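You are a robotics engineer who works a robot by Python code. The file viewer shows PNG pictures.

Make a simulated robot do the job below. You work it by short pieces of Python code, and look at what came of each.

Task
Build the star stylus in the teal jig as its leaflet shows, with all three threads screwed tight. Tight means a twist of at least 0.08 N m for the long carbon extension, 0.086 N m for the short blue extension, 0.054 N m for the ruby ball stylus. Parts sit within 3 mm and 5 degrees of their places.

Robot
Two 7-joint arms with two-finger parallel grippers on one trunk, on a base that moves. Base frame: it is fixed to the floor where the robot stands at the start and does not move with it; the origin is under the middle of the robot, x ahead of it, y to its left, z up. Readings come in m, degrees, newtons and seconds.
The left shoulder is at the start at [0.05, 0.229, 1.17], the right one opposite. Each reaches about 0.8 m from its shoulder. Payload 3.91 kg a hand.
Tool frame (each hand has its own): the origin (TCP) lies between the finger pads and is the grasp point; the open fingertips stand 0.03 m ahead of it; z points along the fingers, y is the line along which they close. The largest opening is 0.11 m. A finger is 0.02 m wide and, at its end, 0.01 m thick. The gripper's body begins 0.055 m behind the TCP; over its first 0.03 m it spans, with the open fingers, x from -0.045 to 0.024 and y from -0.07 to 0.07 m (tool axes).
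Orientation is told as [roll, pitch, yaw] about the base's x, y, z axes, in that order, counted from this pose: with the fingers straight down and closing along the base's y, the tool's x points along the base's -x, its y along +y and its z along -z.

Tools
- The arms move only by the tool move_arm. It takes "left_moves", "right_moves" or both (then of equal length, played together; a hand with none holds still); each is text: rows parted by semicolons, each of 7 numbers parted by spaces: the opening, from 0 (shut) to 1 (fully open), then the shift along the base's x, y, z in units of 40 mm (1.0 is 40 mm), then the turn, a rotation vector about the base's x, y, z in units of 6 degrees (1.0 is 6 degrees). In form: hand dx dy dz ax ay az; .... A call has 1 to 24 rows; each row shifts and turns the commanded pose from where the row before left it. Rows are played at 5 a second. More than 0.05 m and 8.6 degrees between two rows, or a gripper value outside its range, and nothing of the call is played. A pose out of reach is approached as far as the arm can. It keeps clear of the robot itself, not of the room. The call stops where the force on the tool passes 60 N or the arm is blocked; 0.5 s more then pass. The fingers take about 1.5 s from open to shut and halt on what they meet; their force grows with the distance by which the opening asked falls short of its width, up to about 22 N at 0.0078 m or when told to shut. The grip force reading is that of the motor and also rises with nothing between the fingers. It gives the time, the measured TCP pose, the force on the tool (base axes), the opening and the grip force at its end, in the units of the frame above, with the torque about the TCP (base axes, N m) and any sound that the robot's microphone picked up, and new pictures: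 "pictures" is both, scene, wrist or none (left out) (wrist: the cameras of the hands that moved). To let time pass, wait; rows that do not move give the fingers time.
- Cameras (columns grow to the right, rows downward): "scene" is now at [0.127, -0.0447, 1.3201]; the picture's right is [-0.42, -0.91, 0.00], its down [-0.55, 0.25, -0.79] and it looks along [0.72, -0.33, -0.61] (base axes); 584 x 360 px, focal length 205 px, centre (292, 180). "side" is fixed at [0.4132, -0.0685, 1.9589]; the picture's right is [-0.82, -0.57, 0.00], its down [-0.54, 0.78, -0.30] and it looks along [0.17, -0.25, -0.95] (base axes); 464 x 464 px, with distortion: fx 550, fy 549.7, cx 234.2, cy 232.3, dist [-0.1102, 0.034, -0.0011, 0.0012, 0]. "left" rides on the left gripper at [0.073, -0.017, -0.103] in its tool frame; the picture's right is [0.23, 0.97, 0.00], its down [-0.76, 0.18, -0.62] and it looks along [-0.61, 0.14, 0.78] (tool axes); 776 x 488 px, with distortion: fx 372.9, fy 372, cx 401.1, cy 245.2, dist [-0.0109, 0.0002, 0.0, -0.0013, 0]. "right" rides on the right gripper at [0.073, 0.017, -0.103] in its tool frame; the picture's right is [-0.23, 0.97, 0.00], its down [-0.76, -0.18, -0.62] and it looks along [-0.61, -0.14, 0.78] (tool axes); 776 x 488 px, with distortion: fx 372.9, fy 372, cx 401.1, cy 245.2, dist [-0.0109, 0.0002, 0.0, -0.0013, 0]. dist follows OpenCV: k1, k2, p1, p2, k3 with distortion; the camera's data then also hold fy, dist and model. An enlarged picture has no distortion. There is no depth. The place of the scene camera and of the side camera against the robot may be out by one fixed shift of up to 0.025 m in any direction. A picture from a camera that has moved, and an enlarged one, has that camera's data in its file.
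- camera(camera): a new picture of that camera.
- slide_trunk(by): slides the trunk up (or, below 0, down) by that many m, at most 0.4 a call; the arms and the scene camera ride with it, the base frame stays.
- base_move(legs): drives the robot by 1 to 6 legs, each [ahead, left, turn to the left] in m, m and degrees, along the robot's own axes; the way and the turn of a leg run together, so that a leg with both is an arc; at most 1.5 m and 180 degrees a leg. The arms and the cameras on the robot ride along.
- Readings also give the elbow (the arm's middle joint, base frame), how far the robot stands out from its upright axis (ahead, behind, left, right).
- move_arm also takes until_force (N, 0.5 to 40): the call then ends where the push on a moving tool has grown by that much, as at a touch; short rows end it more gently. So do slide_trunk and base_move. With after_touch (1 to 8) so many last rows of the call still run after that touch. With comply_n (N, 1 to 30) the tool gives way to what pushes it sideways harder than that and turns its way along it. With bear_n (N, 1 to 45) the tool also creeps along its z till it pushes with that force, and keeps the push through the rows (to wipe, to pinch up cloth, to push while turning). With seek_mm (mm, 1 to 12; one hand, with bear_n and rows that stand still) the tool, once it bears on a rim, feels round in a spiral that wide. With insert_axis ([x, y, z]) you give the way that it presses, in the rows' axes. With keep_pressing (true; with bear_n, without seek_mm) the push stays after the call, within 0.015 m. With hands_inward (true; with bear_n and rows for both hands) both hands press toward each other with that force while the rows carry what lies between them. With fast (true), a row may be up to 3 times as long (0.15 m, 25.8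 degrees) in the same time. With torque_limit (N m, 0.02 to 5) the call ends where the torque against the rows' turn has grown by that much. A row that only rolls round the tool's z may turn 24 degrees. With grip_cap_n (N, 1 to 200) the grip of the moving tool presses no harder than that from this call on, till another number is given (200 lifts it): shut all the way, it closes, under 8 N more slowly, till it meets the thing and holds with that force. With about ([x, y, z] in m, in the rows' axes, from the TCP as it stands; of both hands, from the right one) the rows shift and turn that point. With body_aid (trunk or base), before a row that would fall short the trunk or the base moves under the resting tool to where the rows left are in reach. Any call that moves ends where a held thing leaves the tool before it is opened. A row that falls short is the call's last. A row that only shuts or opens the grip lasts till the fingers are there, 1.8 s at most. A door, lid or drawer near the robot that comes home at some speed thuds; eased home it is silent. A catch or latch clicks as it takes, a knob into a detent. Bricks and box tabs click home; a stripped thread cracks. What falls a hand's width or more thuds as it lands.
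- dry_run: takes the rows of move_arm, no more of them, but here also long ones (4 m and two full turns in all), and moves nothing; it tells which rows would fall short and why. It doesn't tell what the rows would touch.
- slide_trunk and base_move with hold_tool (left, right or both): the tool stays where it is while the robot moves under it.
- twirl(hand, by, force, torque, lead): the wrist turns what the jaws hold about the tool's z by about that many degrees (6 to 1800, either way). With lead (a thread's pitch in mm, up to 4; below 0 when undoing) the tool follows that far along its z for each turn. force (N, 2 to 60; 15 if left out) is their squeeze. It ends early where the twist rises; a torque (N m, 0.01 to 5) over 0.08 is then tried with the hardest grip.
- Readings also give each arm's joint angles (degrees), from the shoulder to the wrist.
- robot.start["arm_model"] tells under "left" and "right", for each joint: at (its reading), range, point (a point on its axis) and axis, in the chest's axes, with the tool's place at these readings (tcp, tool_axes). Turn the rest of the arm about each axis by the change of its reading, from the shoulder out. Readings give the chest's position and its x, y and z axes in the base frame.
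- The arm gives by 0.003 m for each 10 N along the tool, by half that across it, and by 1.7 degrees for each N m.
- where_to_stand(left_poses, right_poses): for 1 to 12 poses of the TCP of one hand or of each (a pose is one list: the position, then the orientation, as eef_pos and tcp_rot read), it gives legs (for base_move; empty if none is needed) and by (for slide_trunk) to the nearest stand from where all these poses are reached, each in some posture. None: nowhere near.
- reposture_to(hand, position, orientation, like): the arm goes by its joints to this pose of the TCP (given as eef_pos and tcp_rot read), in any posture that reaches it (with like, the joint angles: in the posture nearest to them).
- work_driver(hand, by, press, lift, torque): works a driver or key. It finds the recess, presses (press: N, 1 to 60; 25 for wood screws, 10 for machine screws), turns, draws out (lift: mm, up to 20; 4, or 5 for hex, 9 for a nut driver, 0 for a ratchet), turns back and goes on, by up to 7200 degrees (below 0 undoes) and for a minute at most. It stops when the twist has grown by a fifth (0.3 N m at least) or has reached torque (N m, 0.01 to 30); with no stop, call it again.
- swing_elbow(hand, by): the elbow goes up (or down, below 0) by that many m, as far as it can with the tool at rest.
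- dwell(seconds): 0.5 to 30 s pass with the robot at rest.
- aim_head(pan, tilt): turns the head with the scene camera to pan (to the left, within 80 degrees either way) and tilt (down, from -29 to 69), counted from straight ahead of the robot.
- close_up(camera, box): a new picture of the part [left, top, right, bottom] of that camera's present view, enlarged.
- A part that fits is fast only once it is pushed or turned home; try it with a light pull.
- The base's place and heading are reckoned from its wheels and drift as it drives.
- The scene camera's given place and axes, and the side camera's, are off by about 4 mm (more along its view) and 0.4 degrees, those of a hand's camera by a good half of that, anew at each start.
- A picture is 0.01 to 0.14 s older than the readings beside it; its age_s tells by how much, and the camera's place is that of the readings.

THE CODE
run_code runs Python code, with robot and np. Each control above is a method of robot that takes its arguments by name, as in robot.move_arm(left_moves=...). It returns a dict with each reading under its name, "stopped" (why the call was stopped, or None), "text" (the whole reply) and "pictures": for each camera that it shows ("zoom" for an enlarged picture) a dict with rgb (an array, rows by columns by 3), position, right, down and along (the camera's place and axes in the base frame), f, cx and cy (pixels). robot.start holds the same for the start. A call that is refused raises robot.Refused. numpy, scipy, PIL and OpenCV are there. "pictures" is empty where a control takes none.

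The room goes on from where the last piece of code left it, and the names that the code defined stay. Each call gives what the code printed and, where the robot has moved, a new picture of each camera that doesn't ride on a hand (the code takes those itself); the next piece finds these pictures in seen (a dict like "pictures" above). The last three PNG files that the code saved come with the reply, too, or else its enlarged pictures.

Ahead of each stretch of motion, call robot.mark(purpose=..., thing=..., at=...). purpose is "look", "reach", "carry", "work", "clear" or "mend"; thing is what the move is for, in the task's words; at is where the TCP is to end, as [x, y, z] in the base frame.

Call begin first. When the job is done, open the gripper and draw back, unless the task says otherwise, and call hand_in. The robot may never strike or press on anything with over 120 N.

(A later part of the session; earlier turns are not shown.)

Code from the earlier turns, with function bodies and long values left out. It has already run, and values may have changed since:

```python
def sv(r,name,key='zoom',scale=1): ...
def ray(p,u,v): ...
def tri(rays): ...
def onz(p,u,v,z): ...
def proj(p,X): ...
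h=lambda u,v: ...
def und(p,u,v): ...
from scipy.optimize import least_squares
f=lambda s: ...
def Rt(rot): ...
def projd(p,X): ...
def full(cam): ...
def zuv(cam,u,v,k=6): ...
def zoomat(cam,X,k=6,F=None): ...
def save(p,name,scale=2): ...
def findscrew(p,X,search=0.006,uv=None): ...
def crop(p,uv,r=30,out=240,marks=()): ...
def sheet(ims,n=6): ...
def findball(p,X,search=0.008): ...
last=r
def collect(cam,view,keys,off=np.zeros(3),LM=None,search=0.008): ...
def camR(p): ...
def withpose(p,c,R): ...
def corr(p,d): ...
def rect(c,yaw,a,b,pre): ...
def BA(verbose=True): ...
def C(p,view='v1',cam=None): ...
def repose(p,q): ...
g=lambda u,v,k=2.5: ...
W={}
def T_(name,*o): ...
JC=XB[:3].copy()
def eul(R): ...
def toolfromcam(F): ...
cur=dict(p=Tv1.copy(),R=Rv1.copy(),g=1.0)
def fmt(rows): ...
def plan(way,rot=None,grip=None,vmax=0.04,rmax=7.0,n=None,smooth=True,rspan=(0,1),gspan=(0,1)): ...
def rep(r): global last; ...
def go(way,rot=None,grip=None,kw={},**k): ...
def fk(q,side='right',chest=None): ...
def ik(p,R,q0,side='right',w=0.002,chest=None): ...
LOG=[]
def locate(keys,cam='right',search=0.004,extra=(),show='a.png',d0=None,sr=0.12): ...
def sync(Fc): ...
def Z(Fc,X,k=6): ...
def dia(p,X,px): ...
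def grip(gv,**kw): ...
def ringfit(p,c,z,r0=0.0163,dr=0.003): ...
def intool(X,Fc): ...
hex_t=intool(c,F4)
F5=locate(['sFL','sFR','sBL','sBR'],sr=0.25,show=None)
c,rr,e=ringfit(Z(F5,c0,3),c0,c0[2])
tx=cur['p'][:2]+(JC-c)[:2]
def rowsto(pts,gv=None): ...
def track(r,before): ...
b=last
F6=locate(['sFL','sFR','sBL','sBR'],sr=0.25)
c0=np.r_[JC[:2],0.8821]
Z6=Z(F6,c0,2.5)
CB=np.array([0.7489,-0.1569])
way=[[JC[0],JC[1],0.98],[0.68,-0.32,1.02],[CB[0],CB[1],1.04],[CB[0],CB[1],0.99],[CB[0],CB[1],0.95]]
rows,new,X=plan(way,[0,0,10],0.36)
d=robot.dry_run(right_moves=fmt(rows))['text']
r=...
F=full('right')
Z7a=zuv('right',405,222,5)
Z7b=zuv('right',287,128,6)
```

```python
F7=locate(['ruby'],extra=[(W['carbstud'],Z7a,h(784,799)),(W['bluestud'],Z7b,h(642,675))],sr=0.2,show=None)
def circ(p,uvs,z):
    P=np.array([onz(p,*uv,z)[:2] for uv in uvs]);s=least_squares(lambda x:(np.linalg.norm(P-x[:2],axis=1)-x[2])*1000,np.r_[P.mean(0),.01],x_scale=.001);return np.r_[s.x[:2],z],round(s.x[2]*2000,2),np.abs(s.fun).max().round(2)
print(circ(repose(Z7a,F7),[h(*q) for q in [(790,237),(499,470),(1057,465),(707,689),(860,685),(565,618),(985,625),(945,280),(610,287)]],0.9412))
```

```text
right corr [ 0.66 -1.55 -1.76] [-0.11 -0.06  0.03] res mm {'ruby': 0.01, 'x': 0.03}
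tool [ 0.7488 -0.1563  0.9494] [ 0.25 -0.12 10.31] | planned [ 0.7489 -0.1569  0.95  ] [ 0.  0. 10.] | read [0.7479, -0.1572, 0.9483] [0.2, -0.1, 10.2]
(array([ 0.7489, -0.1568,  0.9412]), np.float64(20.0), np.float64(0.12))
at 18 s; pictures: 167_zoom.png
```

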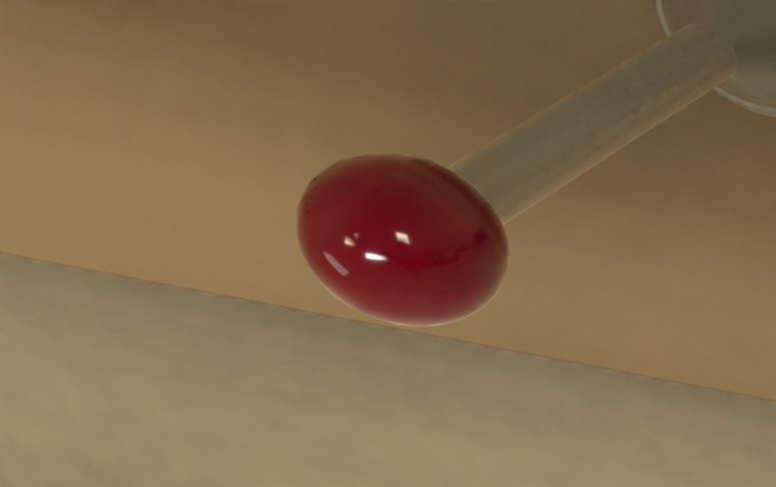

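```python
cur['p']=F7['tool'][0].copy()
go([[CB[0],CB[1],0.938]],n=3)
r=grip(0)
assert 0.016<r['right_grip_width']<0.022
robot.mark(purpose='carry',thing='long carbon extension onto the hex base',at=[0.617,-0.4935,0.964])
way=[[CB[0],CB[1],0.99],[0.68,-0.19,1.02],[0.625,-0.38,1.025],[JC[0],JC[1],1.02],[JC[0],JC[1]+0.0005,0.976]]
rows,new,X=plan(way);print(X);d=robot.dry_run(right_moves=fmt(rows))['text'];print(d)
assert d.startswith('every')
r=go(way,vmax=0.036)
F8=locate(['sFL','sFR','sBL','sBR'],sr=0.25);save(F8,'a.png',2)
S8=locate(['sFL','sFR','sBL','sBR','bFR','bFL'],cam='scene',show=None);Z8s=Z(S8,[JC[0],JC[1],0.925]);save(Z8s,'c.png',2.5)
Z8=Z(F8,[JC[0],JC[1],0.90],4);save(Z8,'b.png')
```

```text
t 19.1 stop None pos [0.7477, -0.1574, 0.9374] [0.2, -0.1, 10.2] F [-0.3, 0.3, 0.0] M [0.01, 0.02, -0.02] w 0.0394 0.1 q [88.0, 18.2, -94.9, 71.5, -89.9, 83.9, -136.7] chest [0.2026, -0.0801, 1.1705]
  > right joints allow a turn about the tool's z of: [310.0, -30.0]
t 19.8 stop None pos [0.7477, -0.1574, 0.9373] [0.2, -0.1, 10.2] F [1.1, 0.0, -0.3] M [0.0, -0.01, 0.0] w 0.0188 22.5 q [88.0, 18.2, -95.0, 71.5, -89.9, 83.9, -136.7] chest [0.2026, -0.0801, 1.1705]
  > right joints allow a turn about the tool's z of: [310.0, -30.0]
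[[ 0.7489 -0.1569  0.938 ]
 [ 0.7489 -0.1569  0.9428]
 [ 0.7488 -0.1569  0.9572]
 [ 0.7446 -0.159   0.9806]
 [ 0.7216 -0.17    1.0016]
 [ 0.6931 -0.1921  1.0133]
 [ 0.674  -0.2249  1.0189]
 [ 0.6601 -0.2606  1.0216]
 [ 0.649  -0.2974  1.0228]
 [ 0.6391 -0.3346  1.0235]
 [ 0.6305 -0.3721  1.0237]
 [ 0.6239 -0.4099  1.0234]
 [ 0.6202 -0.4482  1.0218]
 [ 0.6179 -0.4808  1.0145]
 [ 0.6171 -0.4929  0.9952]
 [ 0.617  -0.4931  0.9808]
 [ 0.617  -0.493   0.976 ]]
every row is in reach
t 23.8 stop None pos [0.6155, -0.4958, 0.9743] [0.1, 0.0, 10.3] F [-0.1, -0.5, 0.5] M [0.01, -0.01, 0.0] w 0.0188 21.9 q [90.0, 78.4, -91.0, 103.9, -90.1, 88.9, -164.6] chest [0.2027, -0.0801, 1.1708]
  > right joints allow a turn about the tool's z of: [330.0, 0.0]
right corr [ 2.38 -0.38 -0.74] [-0.05 -0.01 -0.05] res mm {'sFL': 0.02, 'sFR': 0.01, 'sBL': 5.42, 'sBR': 0.01}
tool [ 0.6169 -0.4945  0.977 ] [ 0.18 -0.01 10.22] | planned [ 0.617 -0.493  0.976] [ 0.  0. 10.] | read [0.6155, -0.4958, 0.9743] [0.1, 0.0, 10.3]
scene corr [10.28 -9.71  2.95] [ 0.29  0.31 -0.14] res mm {'sFL': 0.02, 'sFR': 0.07, 'sBL': 0.03, 'sBR': 0.67, 'bFR': 0.01, 'bFL': 0.0}
at 24 s; pictures: scene, side, a.png, c.png, b.png
```

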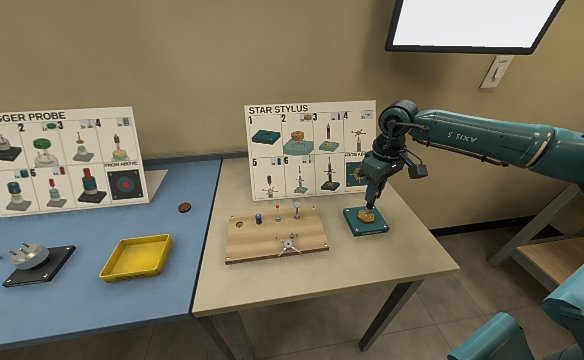

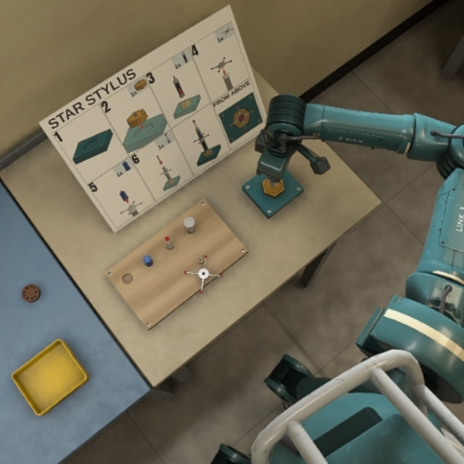

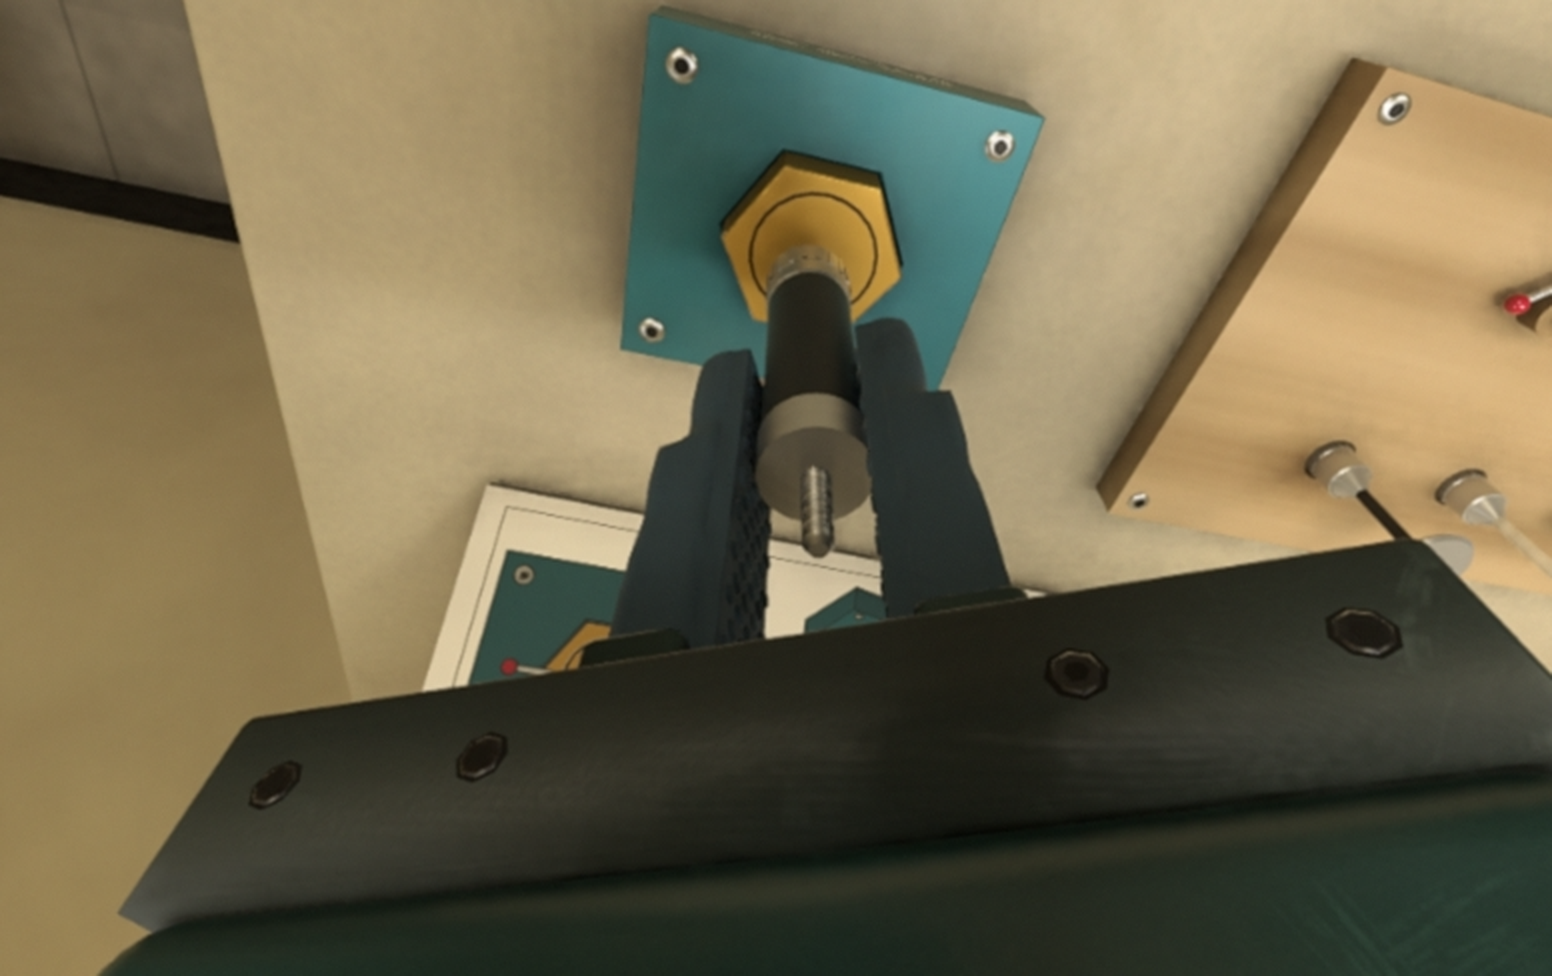

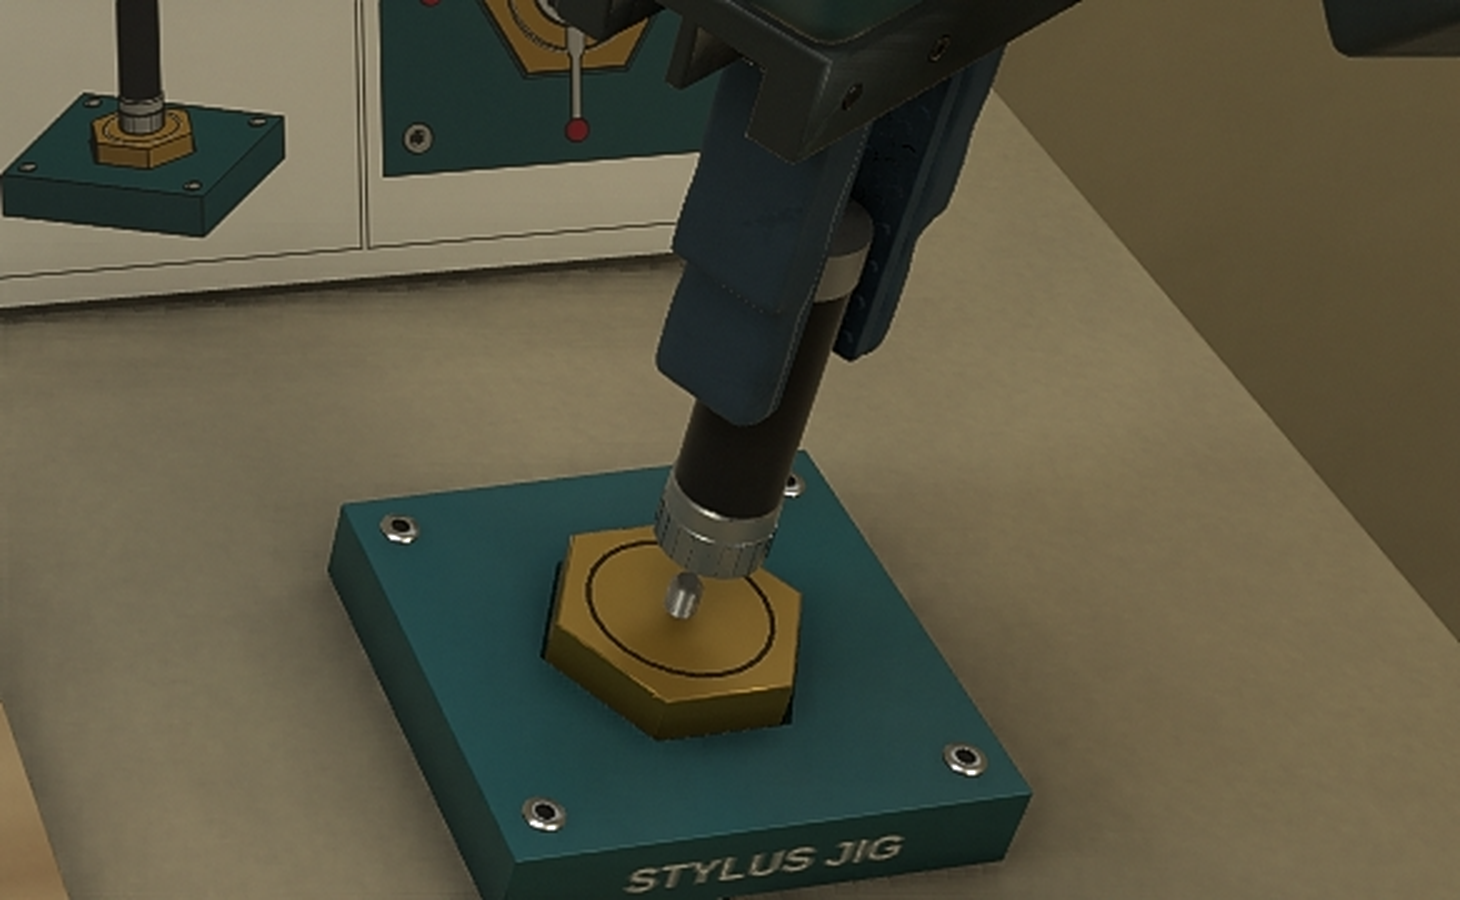

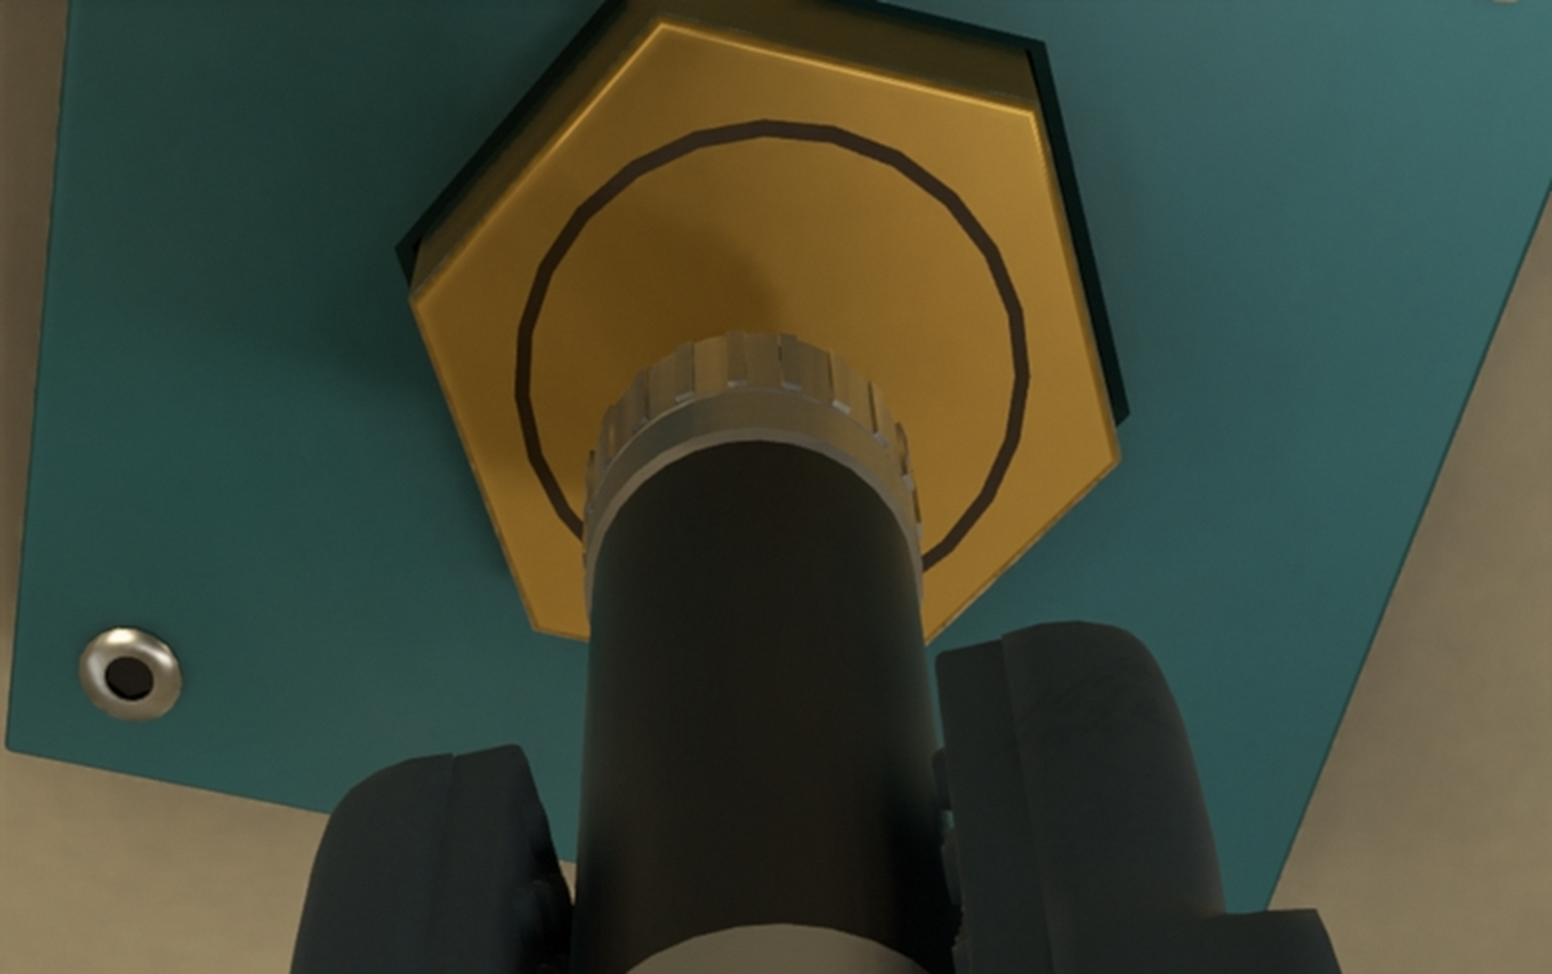

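```python
F8=locate(['sFL','sFR','sBR','bFR','bBR'],sr=0.25,show=None);Z8=repose(Z8,F8)
def circ2(sets,x0,r=None):
    def f(x):
        return np.concatenate([[(np.linalg.norm(onz(p,*uv,x[2])[:2]-x[:2])-(r or x[3]))*1000 for uv in uvs] for p,uvs in sets]+[[(x[3]-.01)*.01]])
    s=least_squares(f,np.r_[x0,.01],x_scale=.001);return s.x[:3],round((r or s.x[3])*2000,2),np.abs(s.fun).max().round(2)
a=circ2([(Z8,[h(*q) for q in [(760,440),(700,452),(650,484),(610,540),(820,451),(870,484),(905,530)]]),(Z8s,[g(*q) for q in [(677,480),(690,500),(712,513),(738,518),(762,515),(776,505)]])],[JC[0],JC[1],.912]);print(a,intool(a[0],F8))
b_=circ2([(Z8,[h(*q) for q in [(738,332),(788,334),(686,344),(641,374),(835,351),(875,385),(903,428),(609,408)]]),(Z8s,[g(*q) for q in [(657,540),(670,560),(692,573),(720,579),(745,576),(763,565)]])],[JC[0],JC[1],.90]);print(b_,intool(b_[0],F8))
for z in (0.881,0.8815,0.882): print(ringfit(Z8,JC,z),ringfit(Z8s,JC,z)[0])
Z8t=Z(F8,F8['tool'][0]+[0,0,.01],5);save(Z8t,'a.png')
```

```text
right corr [ 2.35 -0.37 -0.72] [-0.05 -0.01 -0.06] res mm {'sFL': 0.01, 'sFR': 0.01, 'sBR': 0.02, 'bFR': 0.02, 'bBR': 0.04}
tool [ 0.6169 -0.4945  0.977 ] [ 0.18 -0.02 10.21] | planned [ 0.617 -0.493  0.976] [ 0.  0. 10.] | read [0.6155, -0.4958, 0.9743] [0.1, 0.0, 10.3]
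(array([ 0.6167, -0.4946,  0.9154]), np.float64(18.51), np.float64(0.14)) [ 0.0002 -0.0002  0.0616]
(array([ 0.6168, -0.495 ,  0.9   ]), np.float64(20.27), np.float64(0.22)) [ 0.0002 -0.0007  0.077 ]
(array([ 0.6176, -0.4935,  0.881 ]), np.float64(0.016937710231546603), np.float64(0.05128774692874337)) [ 0.6177 -0.4939  0.881 ]
(array([ 0.6174, -0.4935,  0.8815]), np.float64(0.016895249806007095), np.float64(0.05079020146883835)) [ 0.6174 -0.4935  0.8815]
(array([ 0.6172, -0.4935,  0.882 ]), np.float64(0.016852148101061715), np.float64(0.05206998175602551)) [ 0.6171 -0.4931  0.882 ]
at 24 s; pictures: a.png
```

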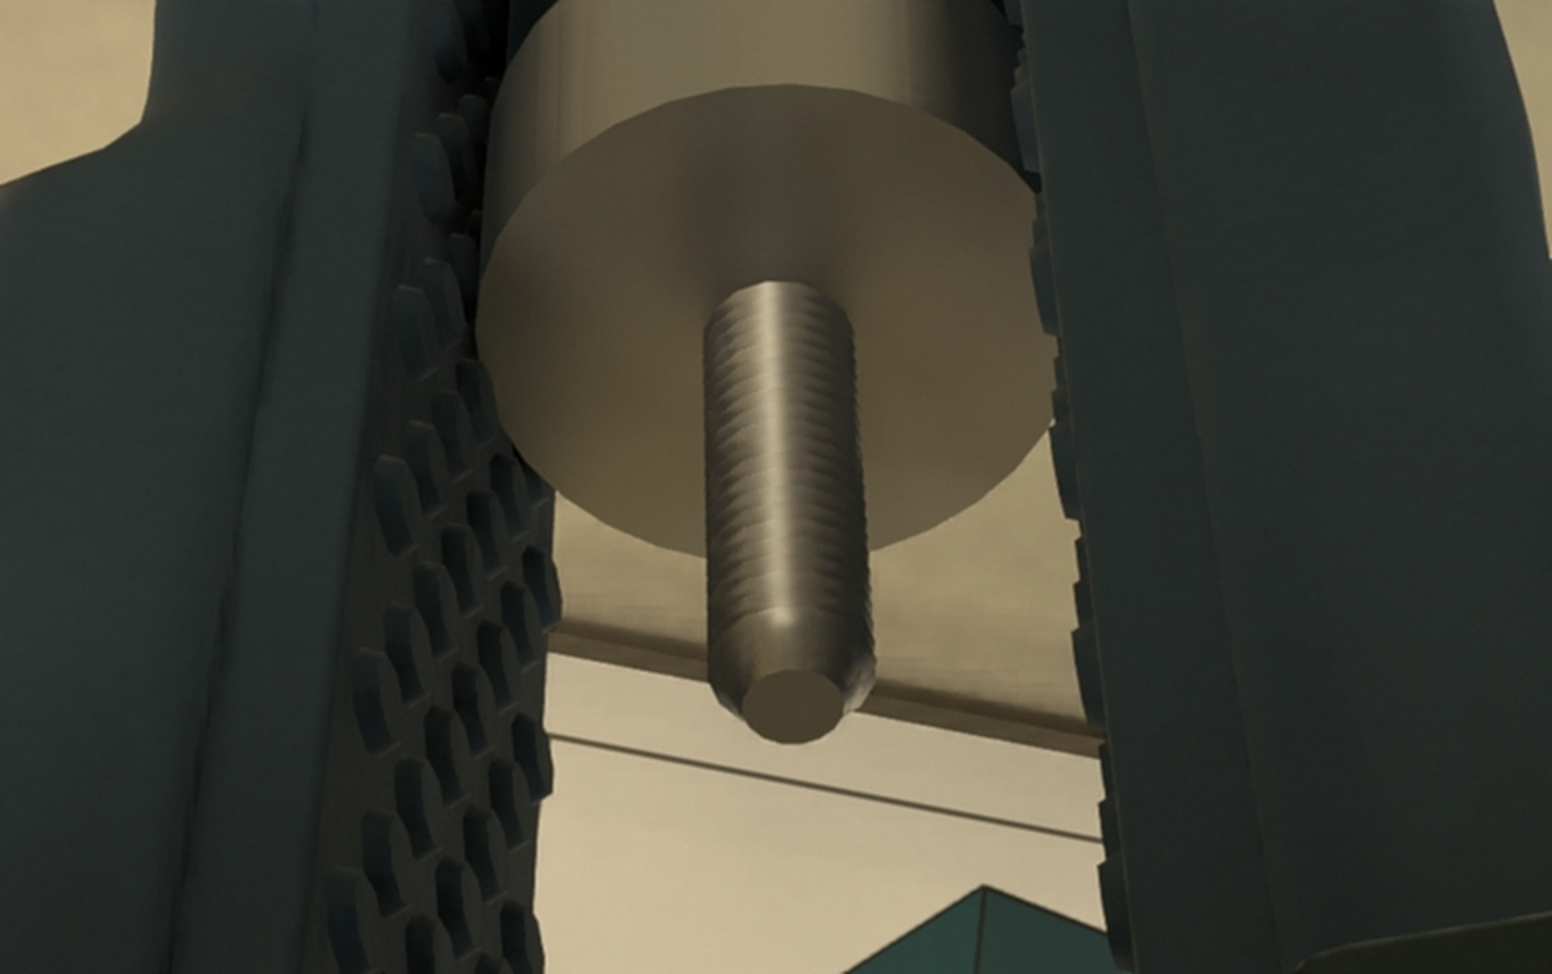

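```python
for z in (0.9800,0.9805,0.981):
    a=circ(Z8t,[h(*q) for q in [(790,83),(640,112),(535,185),(476,330),(555,490),(706,557),(870,551),(1010,473),(950,120),(1030,188)]],z);print(a,onz(Z8t,*h(792,706),z+.018))
AX=np.array([0.6174,-0.4935])
cur['p']=F8['tool'][0].copy()
tx=cur['p'][:2]+[0.0005,0.0012]
b=last
r=robot.move_arm(right_moves=fmt(rowsto([[*tx,z] for z in [0.973,0.970,0.968,0.9665,0.9655,0.9645,0.9635,0.9625,0.9615,0.9605,0.9595]])),until_force=3);rep(r);track(r,b)
F9=locate(['sFL','sFR','sBR','bFR','bBR'],sr=0.25,show=None)
S9=locate(['sFL','sFR','sBL','bFR','bFL'],cam='scene',show=None);Z9s=Z(S9,[JC[0],JC[1],0.925]);save(Z9s,'c.png',2.5)
Z9=Z(F9,[JC[0],JC[1],0.89],4);save(Z9,'b.png');print(ringfit(Z9,JC,0.8815))
```

```text
(array([ 0.6163, -0.4944,  0.98  ]), np.float64(19.92), np.float64(0.11)) [ 0.6161 -0.4942  0.998 ]
(array([ 0.6159, -0.4944,  0.9805]), np.float64(19.82), np.float64(0.11)) [ 0.6156 -0.4942  0.9985]
(array([ 0.6155, -0.4943,  0.981 ]), np.float64(19.72), np.float64(0.11)) [ 0.6152 -0.4942  0.999 ]
t 25.6 stop stopped in row 7 (right hand): the force on the tool changed by as much as was asked; the commanded pose now lies on the row's line, as far along as the tool got pos [0.617, -0.4922, 0.9654] [0.2, 0.0, 10.1] F [-0.3, -1.0, 0.6] M [-0.02, 0.04, 0.04] w 0.0188 21.2 q [92.4, 77.9, -95.5, 103.9, -90.1, 86.7, -164.1] chest [0.2026, -0.0801, 1.1707]
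  > right joints allow a turn about the tool's z of: [330.0, 0.0]
  > stopped in row 7 (right hand): the force on the tool changed by as much as was asked; the commanded pose now lies on the row's line, as far along as the tool got
right corr [0.29 0.01 0.22] [-0.14  0.02 -0.04] res mm {'sFL': 0.03, 'sFR': 0.02, 'sBR': 0.03, 'bFR': 0.01, 'bBR': 0.03}
tool [ 0.6181 -0.4919  0.9669] [ 0.18 -0.02 10.18] | planned [ 0.6184 -0.4909  0.9681] [0.1 0.  9.8] | read [0.617, -0.4922, 0.9654] [0.2, 0.0, 10.1]
scene corr [10.31 -9.46  2.72] [ 0.27  0.3  -0.16] res mm {'sFL': 0.02, 'sFR': 0.01, 'sBL': 0.01, 'bFR': 0.01, 'bFL': 0.01}
(array([ 0.6174, -0.4935,  0.8815]), np.float64(0.016886373860372048), np.float64(0.0494461029872887))
at 26 s; pictures: scene, side, c.png, b.png
```

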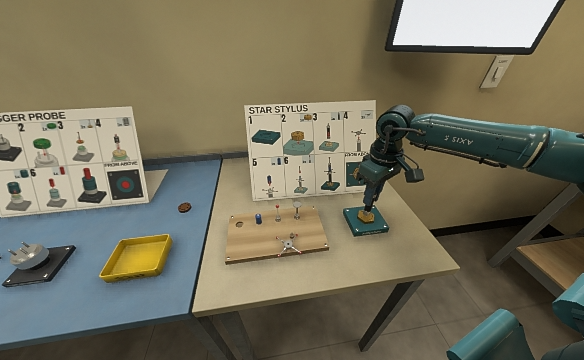

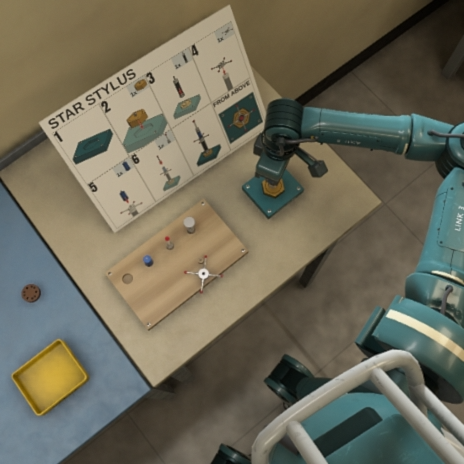

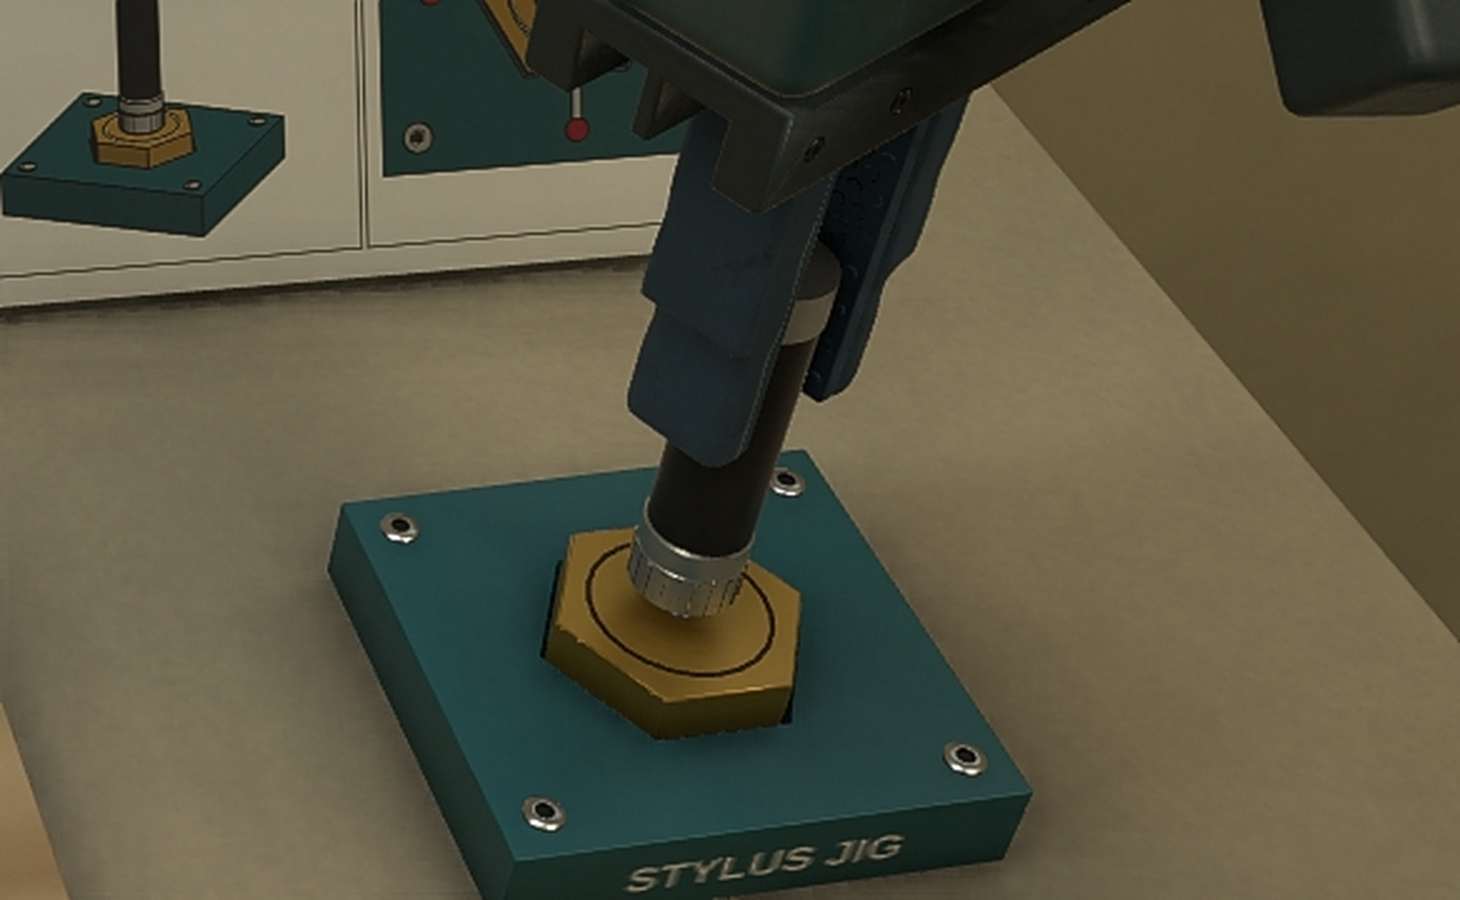

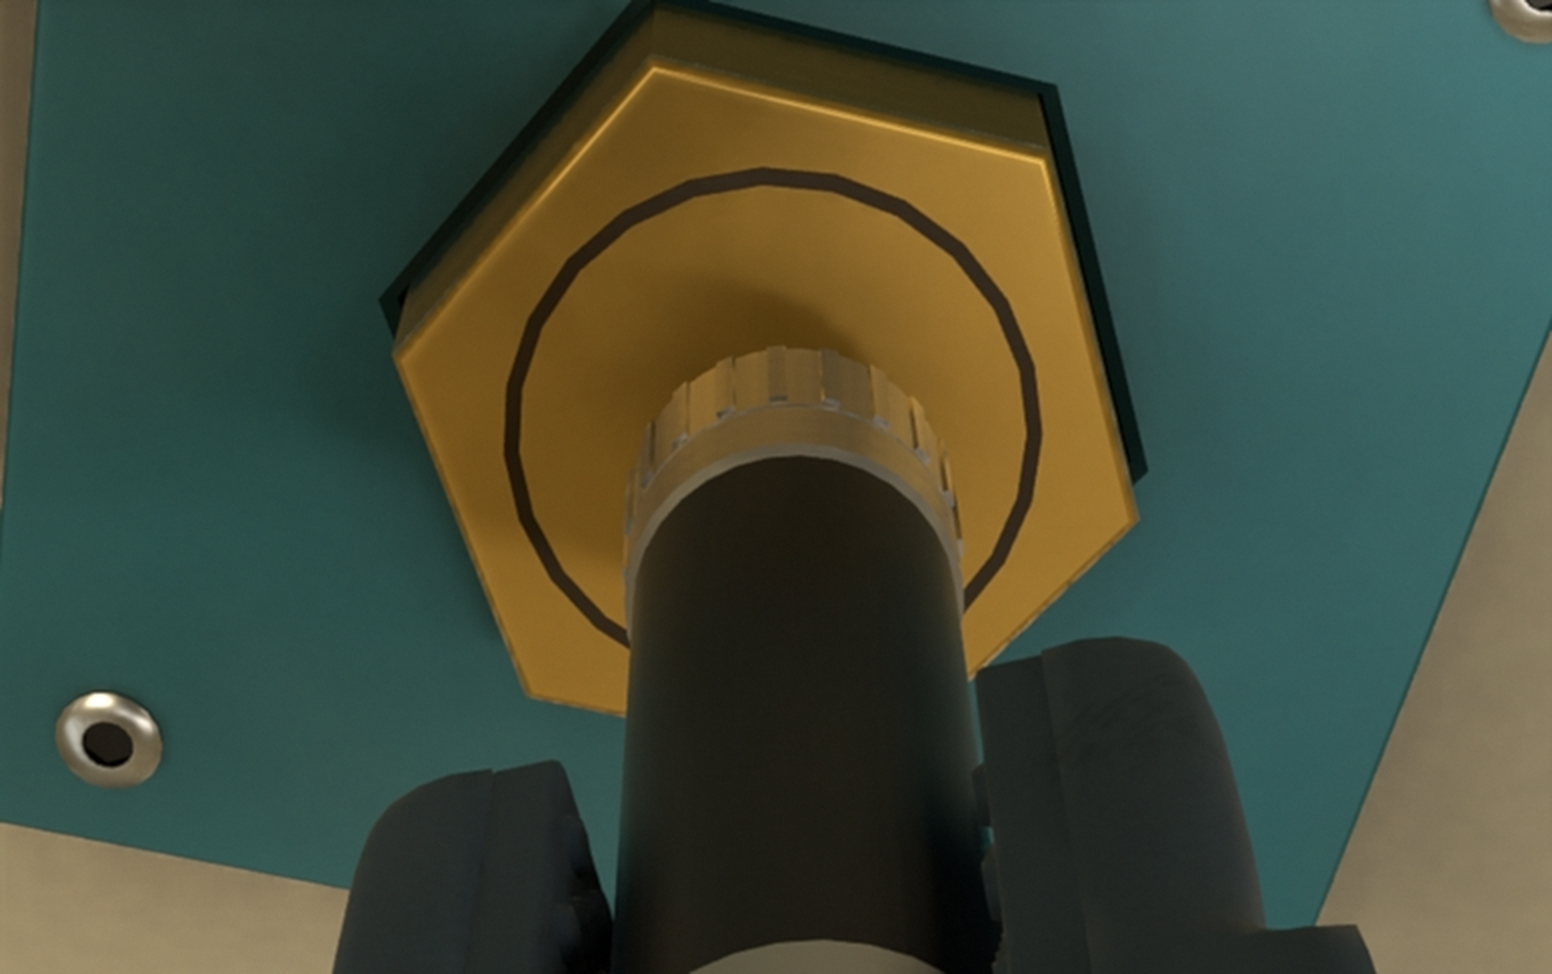

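```python
cur['p']=F9['tool'][0].copy();cur['R']=Rt([0,0,10])
tx=cur['p'][:2]+[-0.0005,-0.0014]
r=robot.move_arm(right_moves=fmt(rowsto([[*tx,z] for z in [0.9669,0.9666,0.966,0.9653,0.9646,0.9639,0.9632,0.9625,0.9618,0.9611,0.9604]])),until_force=3);rep(r)
F9=locate(['sFL','sFR','sBR','bFR','bBR'],sr=0.25,show=None)
S9=locate(['sFL','sFR','sBL','bFR','bFL'],cam='scene',show=None);Z9s=Z(S9,[JC[0],JC[1],0.925]);save(Z9s,'c.png',2)
Z9=Z(F9,[JC[0],JC[1],0.89],4);save(Z9,'b.png',1);print(ringfit(Z9,JC,0.8815))
```

```text
t 28.4 stop stopped in row 11 (right hand): the force on the tool changed by as much as was asked; the commanded pose now lies on the row's line, as far along as the tool got pos [0.6151, -0.4946, 0.9606] [0.3, -0.1, 10.3] F [0.0, 0.8, 1.1] M [0.05, 0.02, 0.01] w 0.0187 21.5 q [91.9, 78.2, -95.6, 103.9, -90.3, 86.2, -164.4] chest [0.2026, -0.0801, 1.1707]
  > right joints allow a turn about the tool's z of: [330.0, 0.0]
  > stopped in row 11 (right hand): the force on the tool changed by as much as was asked; the commanded pose now lies on the row's line, as far along as the tool got
right corr [ 0.02  0.18 -0.22] [-0.05  0.1  -0.11] res mm {'sFL': 0.01, 'sFR': 0.0, 'sBR': 0.04, 'bFR': 0.04, 'bBR': 0.06}
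tool [ 0.6167 -0.4935  0.9634] [ 0.22 -0.02 10.2 ] | planned [ 0.6181 -0.4919  0.9669] [ 0.  0. 10.] | read [0.6151, -0.4946, 0.9606] [0.3, -0.1, 10.3]
scene corr [10.26 -9.46  2.7 ] [ 0.27  0.29 -0.17] res mm {'sFL': 0.02, 'sFR': 0.02, 'sBL': 0.01, 'bFR': 0.03, 'bFL': 0.01}
(array([ 0.6169, -0.4938,  0.8815]), np.float64(0.016898803474578648), np.float64(0.04971401536887736))
at 28 s; pictures: scene, side, c.png, b.png
```

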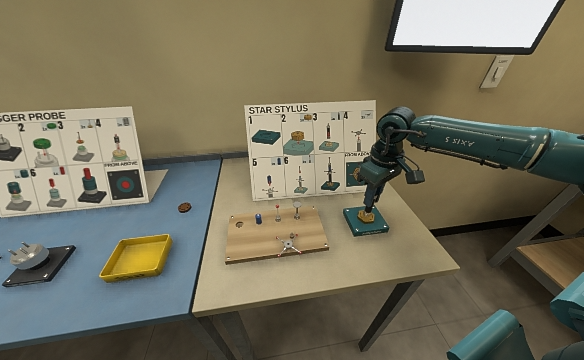

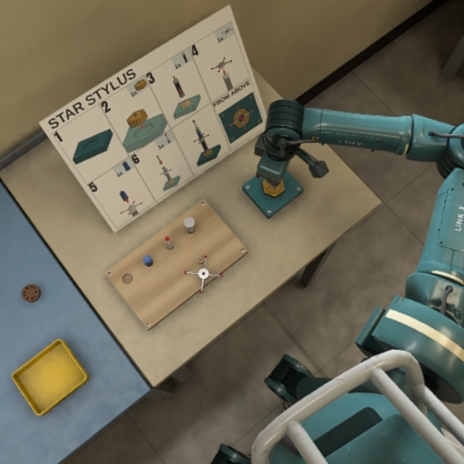

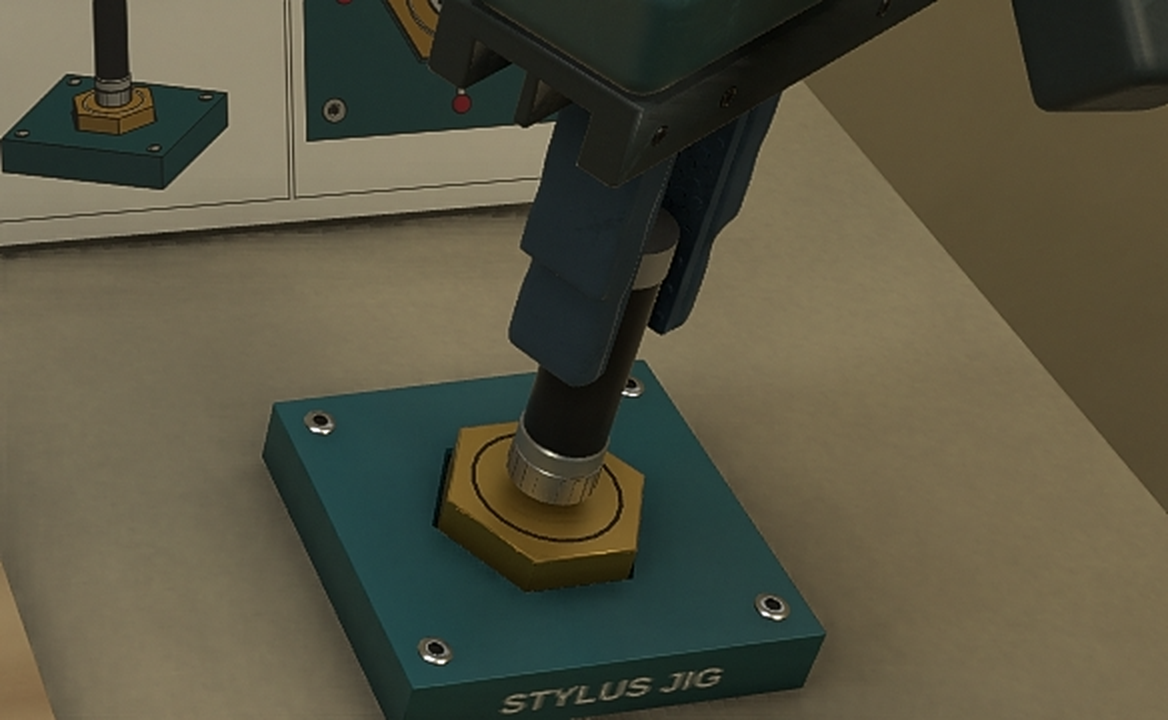

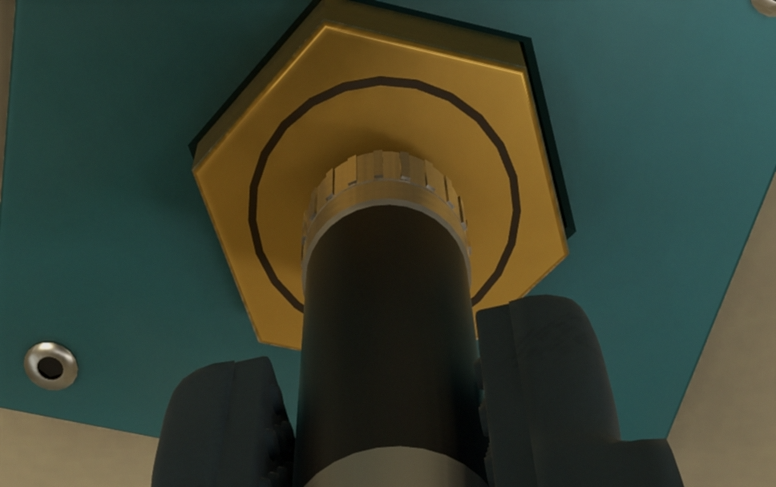

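```python
robot.mark(purpose='work',thing='screw the long carbon extension tight',at=[0.617,-0.4935,0.9585])
def turnrows(degs,gv=0): return [np.r_[gv,0,0,0,0,0,-d/6] for d in degs]
degs=[10,18]+[22]*12+[12]
print(robot.dry_run(right_moves=fmt(turnrows(degs)))['text'])
r=robot.move_arm(right_moves=fmt(turnrows(degs)),bear_n=3,torque_limit=0.09);rep(r)
S10=locate(['sFL','sFR','sBL','bFR','bFL'],cam='scene',show=None);Z10s=Z(S10,[JC[0],JC[1],0.925]);save(Z10s,'c.png',2)
save(full('right'),'b.png',1.5)
```

```text
every row is in reach
t 32.0 stop None pos [0.6152, -0.4955, 0.9601] [0.3, 0.1, 66.0] F [0.5, 0.2, 2.5] M [0.04, 0.02, 0.01] w 0.0187 22.0 q [78.8, 77.9, -80.8, 103.8, -92.6, 89.0, 139.9] chest [0.2025, -0.08, 1.1707]
  > right joints allow a turn about the tool's z of: [30.0, -310.0]
scene corr [10.37 -9.42  2.81] [ 0.27  0.31 -0.16] res mm {'sFL': 0.02, 'sFR': 0.0, 'sBL': 0.01, 'bFR': 0.02, 'bFL': 0.0}
at 32 s; pictures: scene, side, c.png, b.png
```

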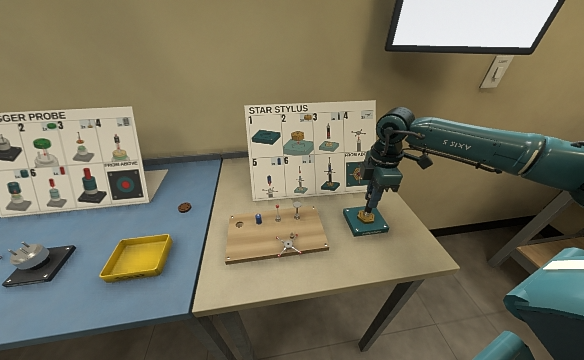

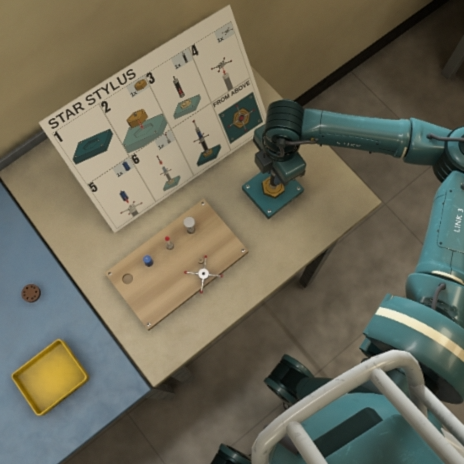

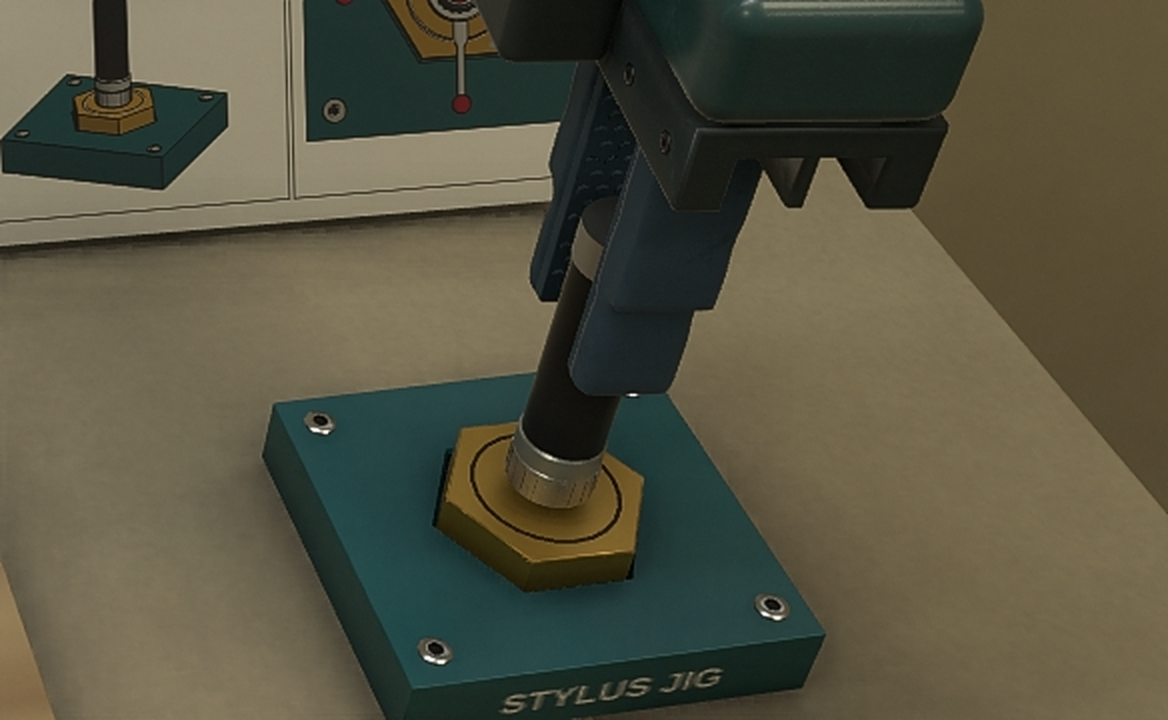

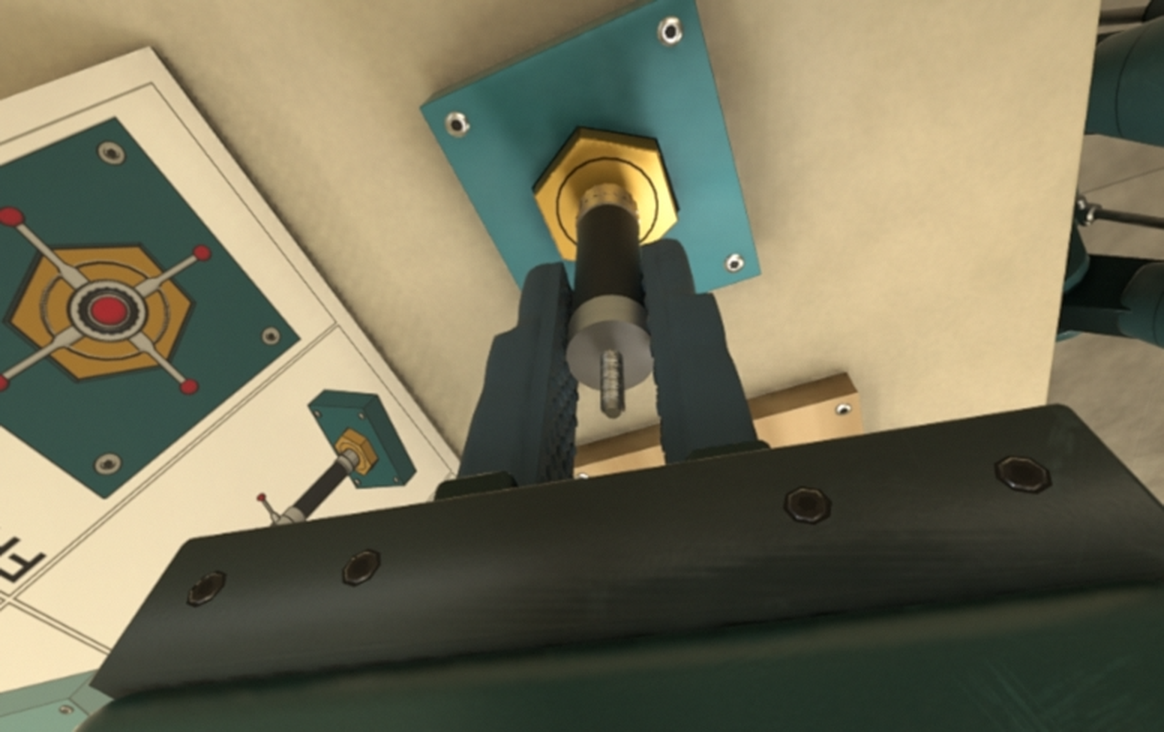

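```python
F10=locate(['sFL','sFR','sBR','bFR'],sr=0.25,show='a.png')
print(F10['tool'][0]-F9['tool'][0])
Z10=Z(F10,[JC[0],JC[1],0.89],4);save(Z10,'b.png',1);print(ringfit(Z10,JC,0.8815))
```

```text
right corr [ 2.4   0.87 -0.64] [-0.18 -0.13 -0.02] res mm {'sFL': 0.02, 'sFR': 0.03, 'sBR': 0.02, 'bFR': 0.01}
tool [ 0.6166 -0.4933  0.9626] [ 0.05  0.14 65.98] | planned [ 0.6181 -0.4919  0.9669] [ 0.  0. 10.] | read [0.6152, -0.4955, 0.9601] [0.3, 0.1, 66.0]
[-0.0001  0.0002 -0.0008]
(array([ 0.6169, -0.4935,  0.8815]), np.float64(0.01690608870227783), np.float64(0.05033092750243717))
at 32 s; pictures: a.png, b.png
```

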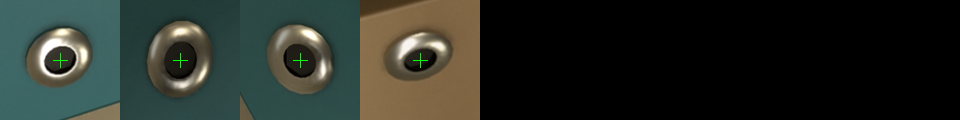

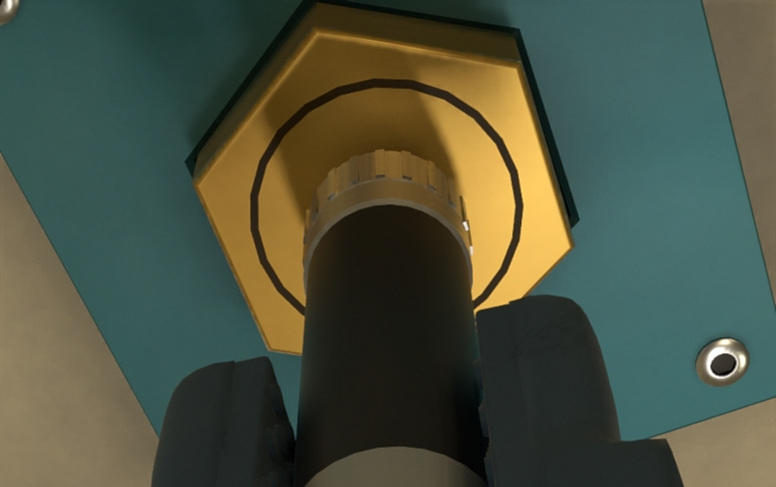

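```python
r=robot.twirl(hand='right',by=1800,force=15,torque=0.13,lead=1.0);rep(r)
S11=locate(['sFL','sFR','sBL','bFR','bFL'],cam='scene',show=None);Z11s=Z(S11,[JC[0],JC[1],0.925]);save(Z11s,'c.png',2)
save(full('right'),'b.png',1.5)
```

```text
t 83.0 stop the twist at the wrist rose to the torque asked for pos [0.6154, -0.4946, 0.9568] [-0.7, -0.5, -99.0] F [0.6, 0.2, 0.5] M [-0.03, -0.01, -0.01] w 0.031 0.1 q [47.3, 73.0, -43.2, 103.5, -100.0, 98.6, -56.1] chest [0.2026, -0.0801, 1.1707]
  > fingers rolled: 1125.0
  > strokes: 9
  > stopped: the twist at the wrist rose to the torque asked for
scene corr [10.2  -9.45  2.68] [ 0.27  0.29 -0.16] res mm {'sFL': 0.06, 'sFR': 0.04, 'sBL': 0.0, 'bFR': 0.02, 'bFL': 0.0}
at 83 s; pictures: scene, side, c.png, b.png
```

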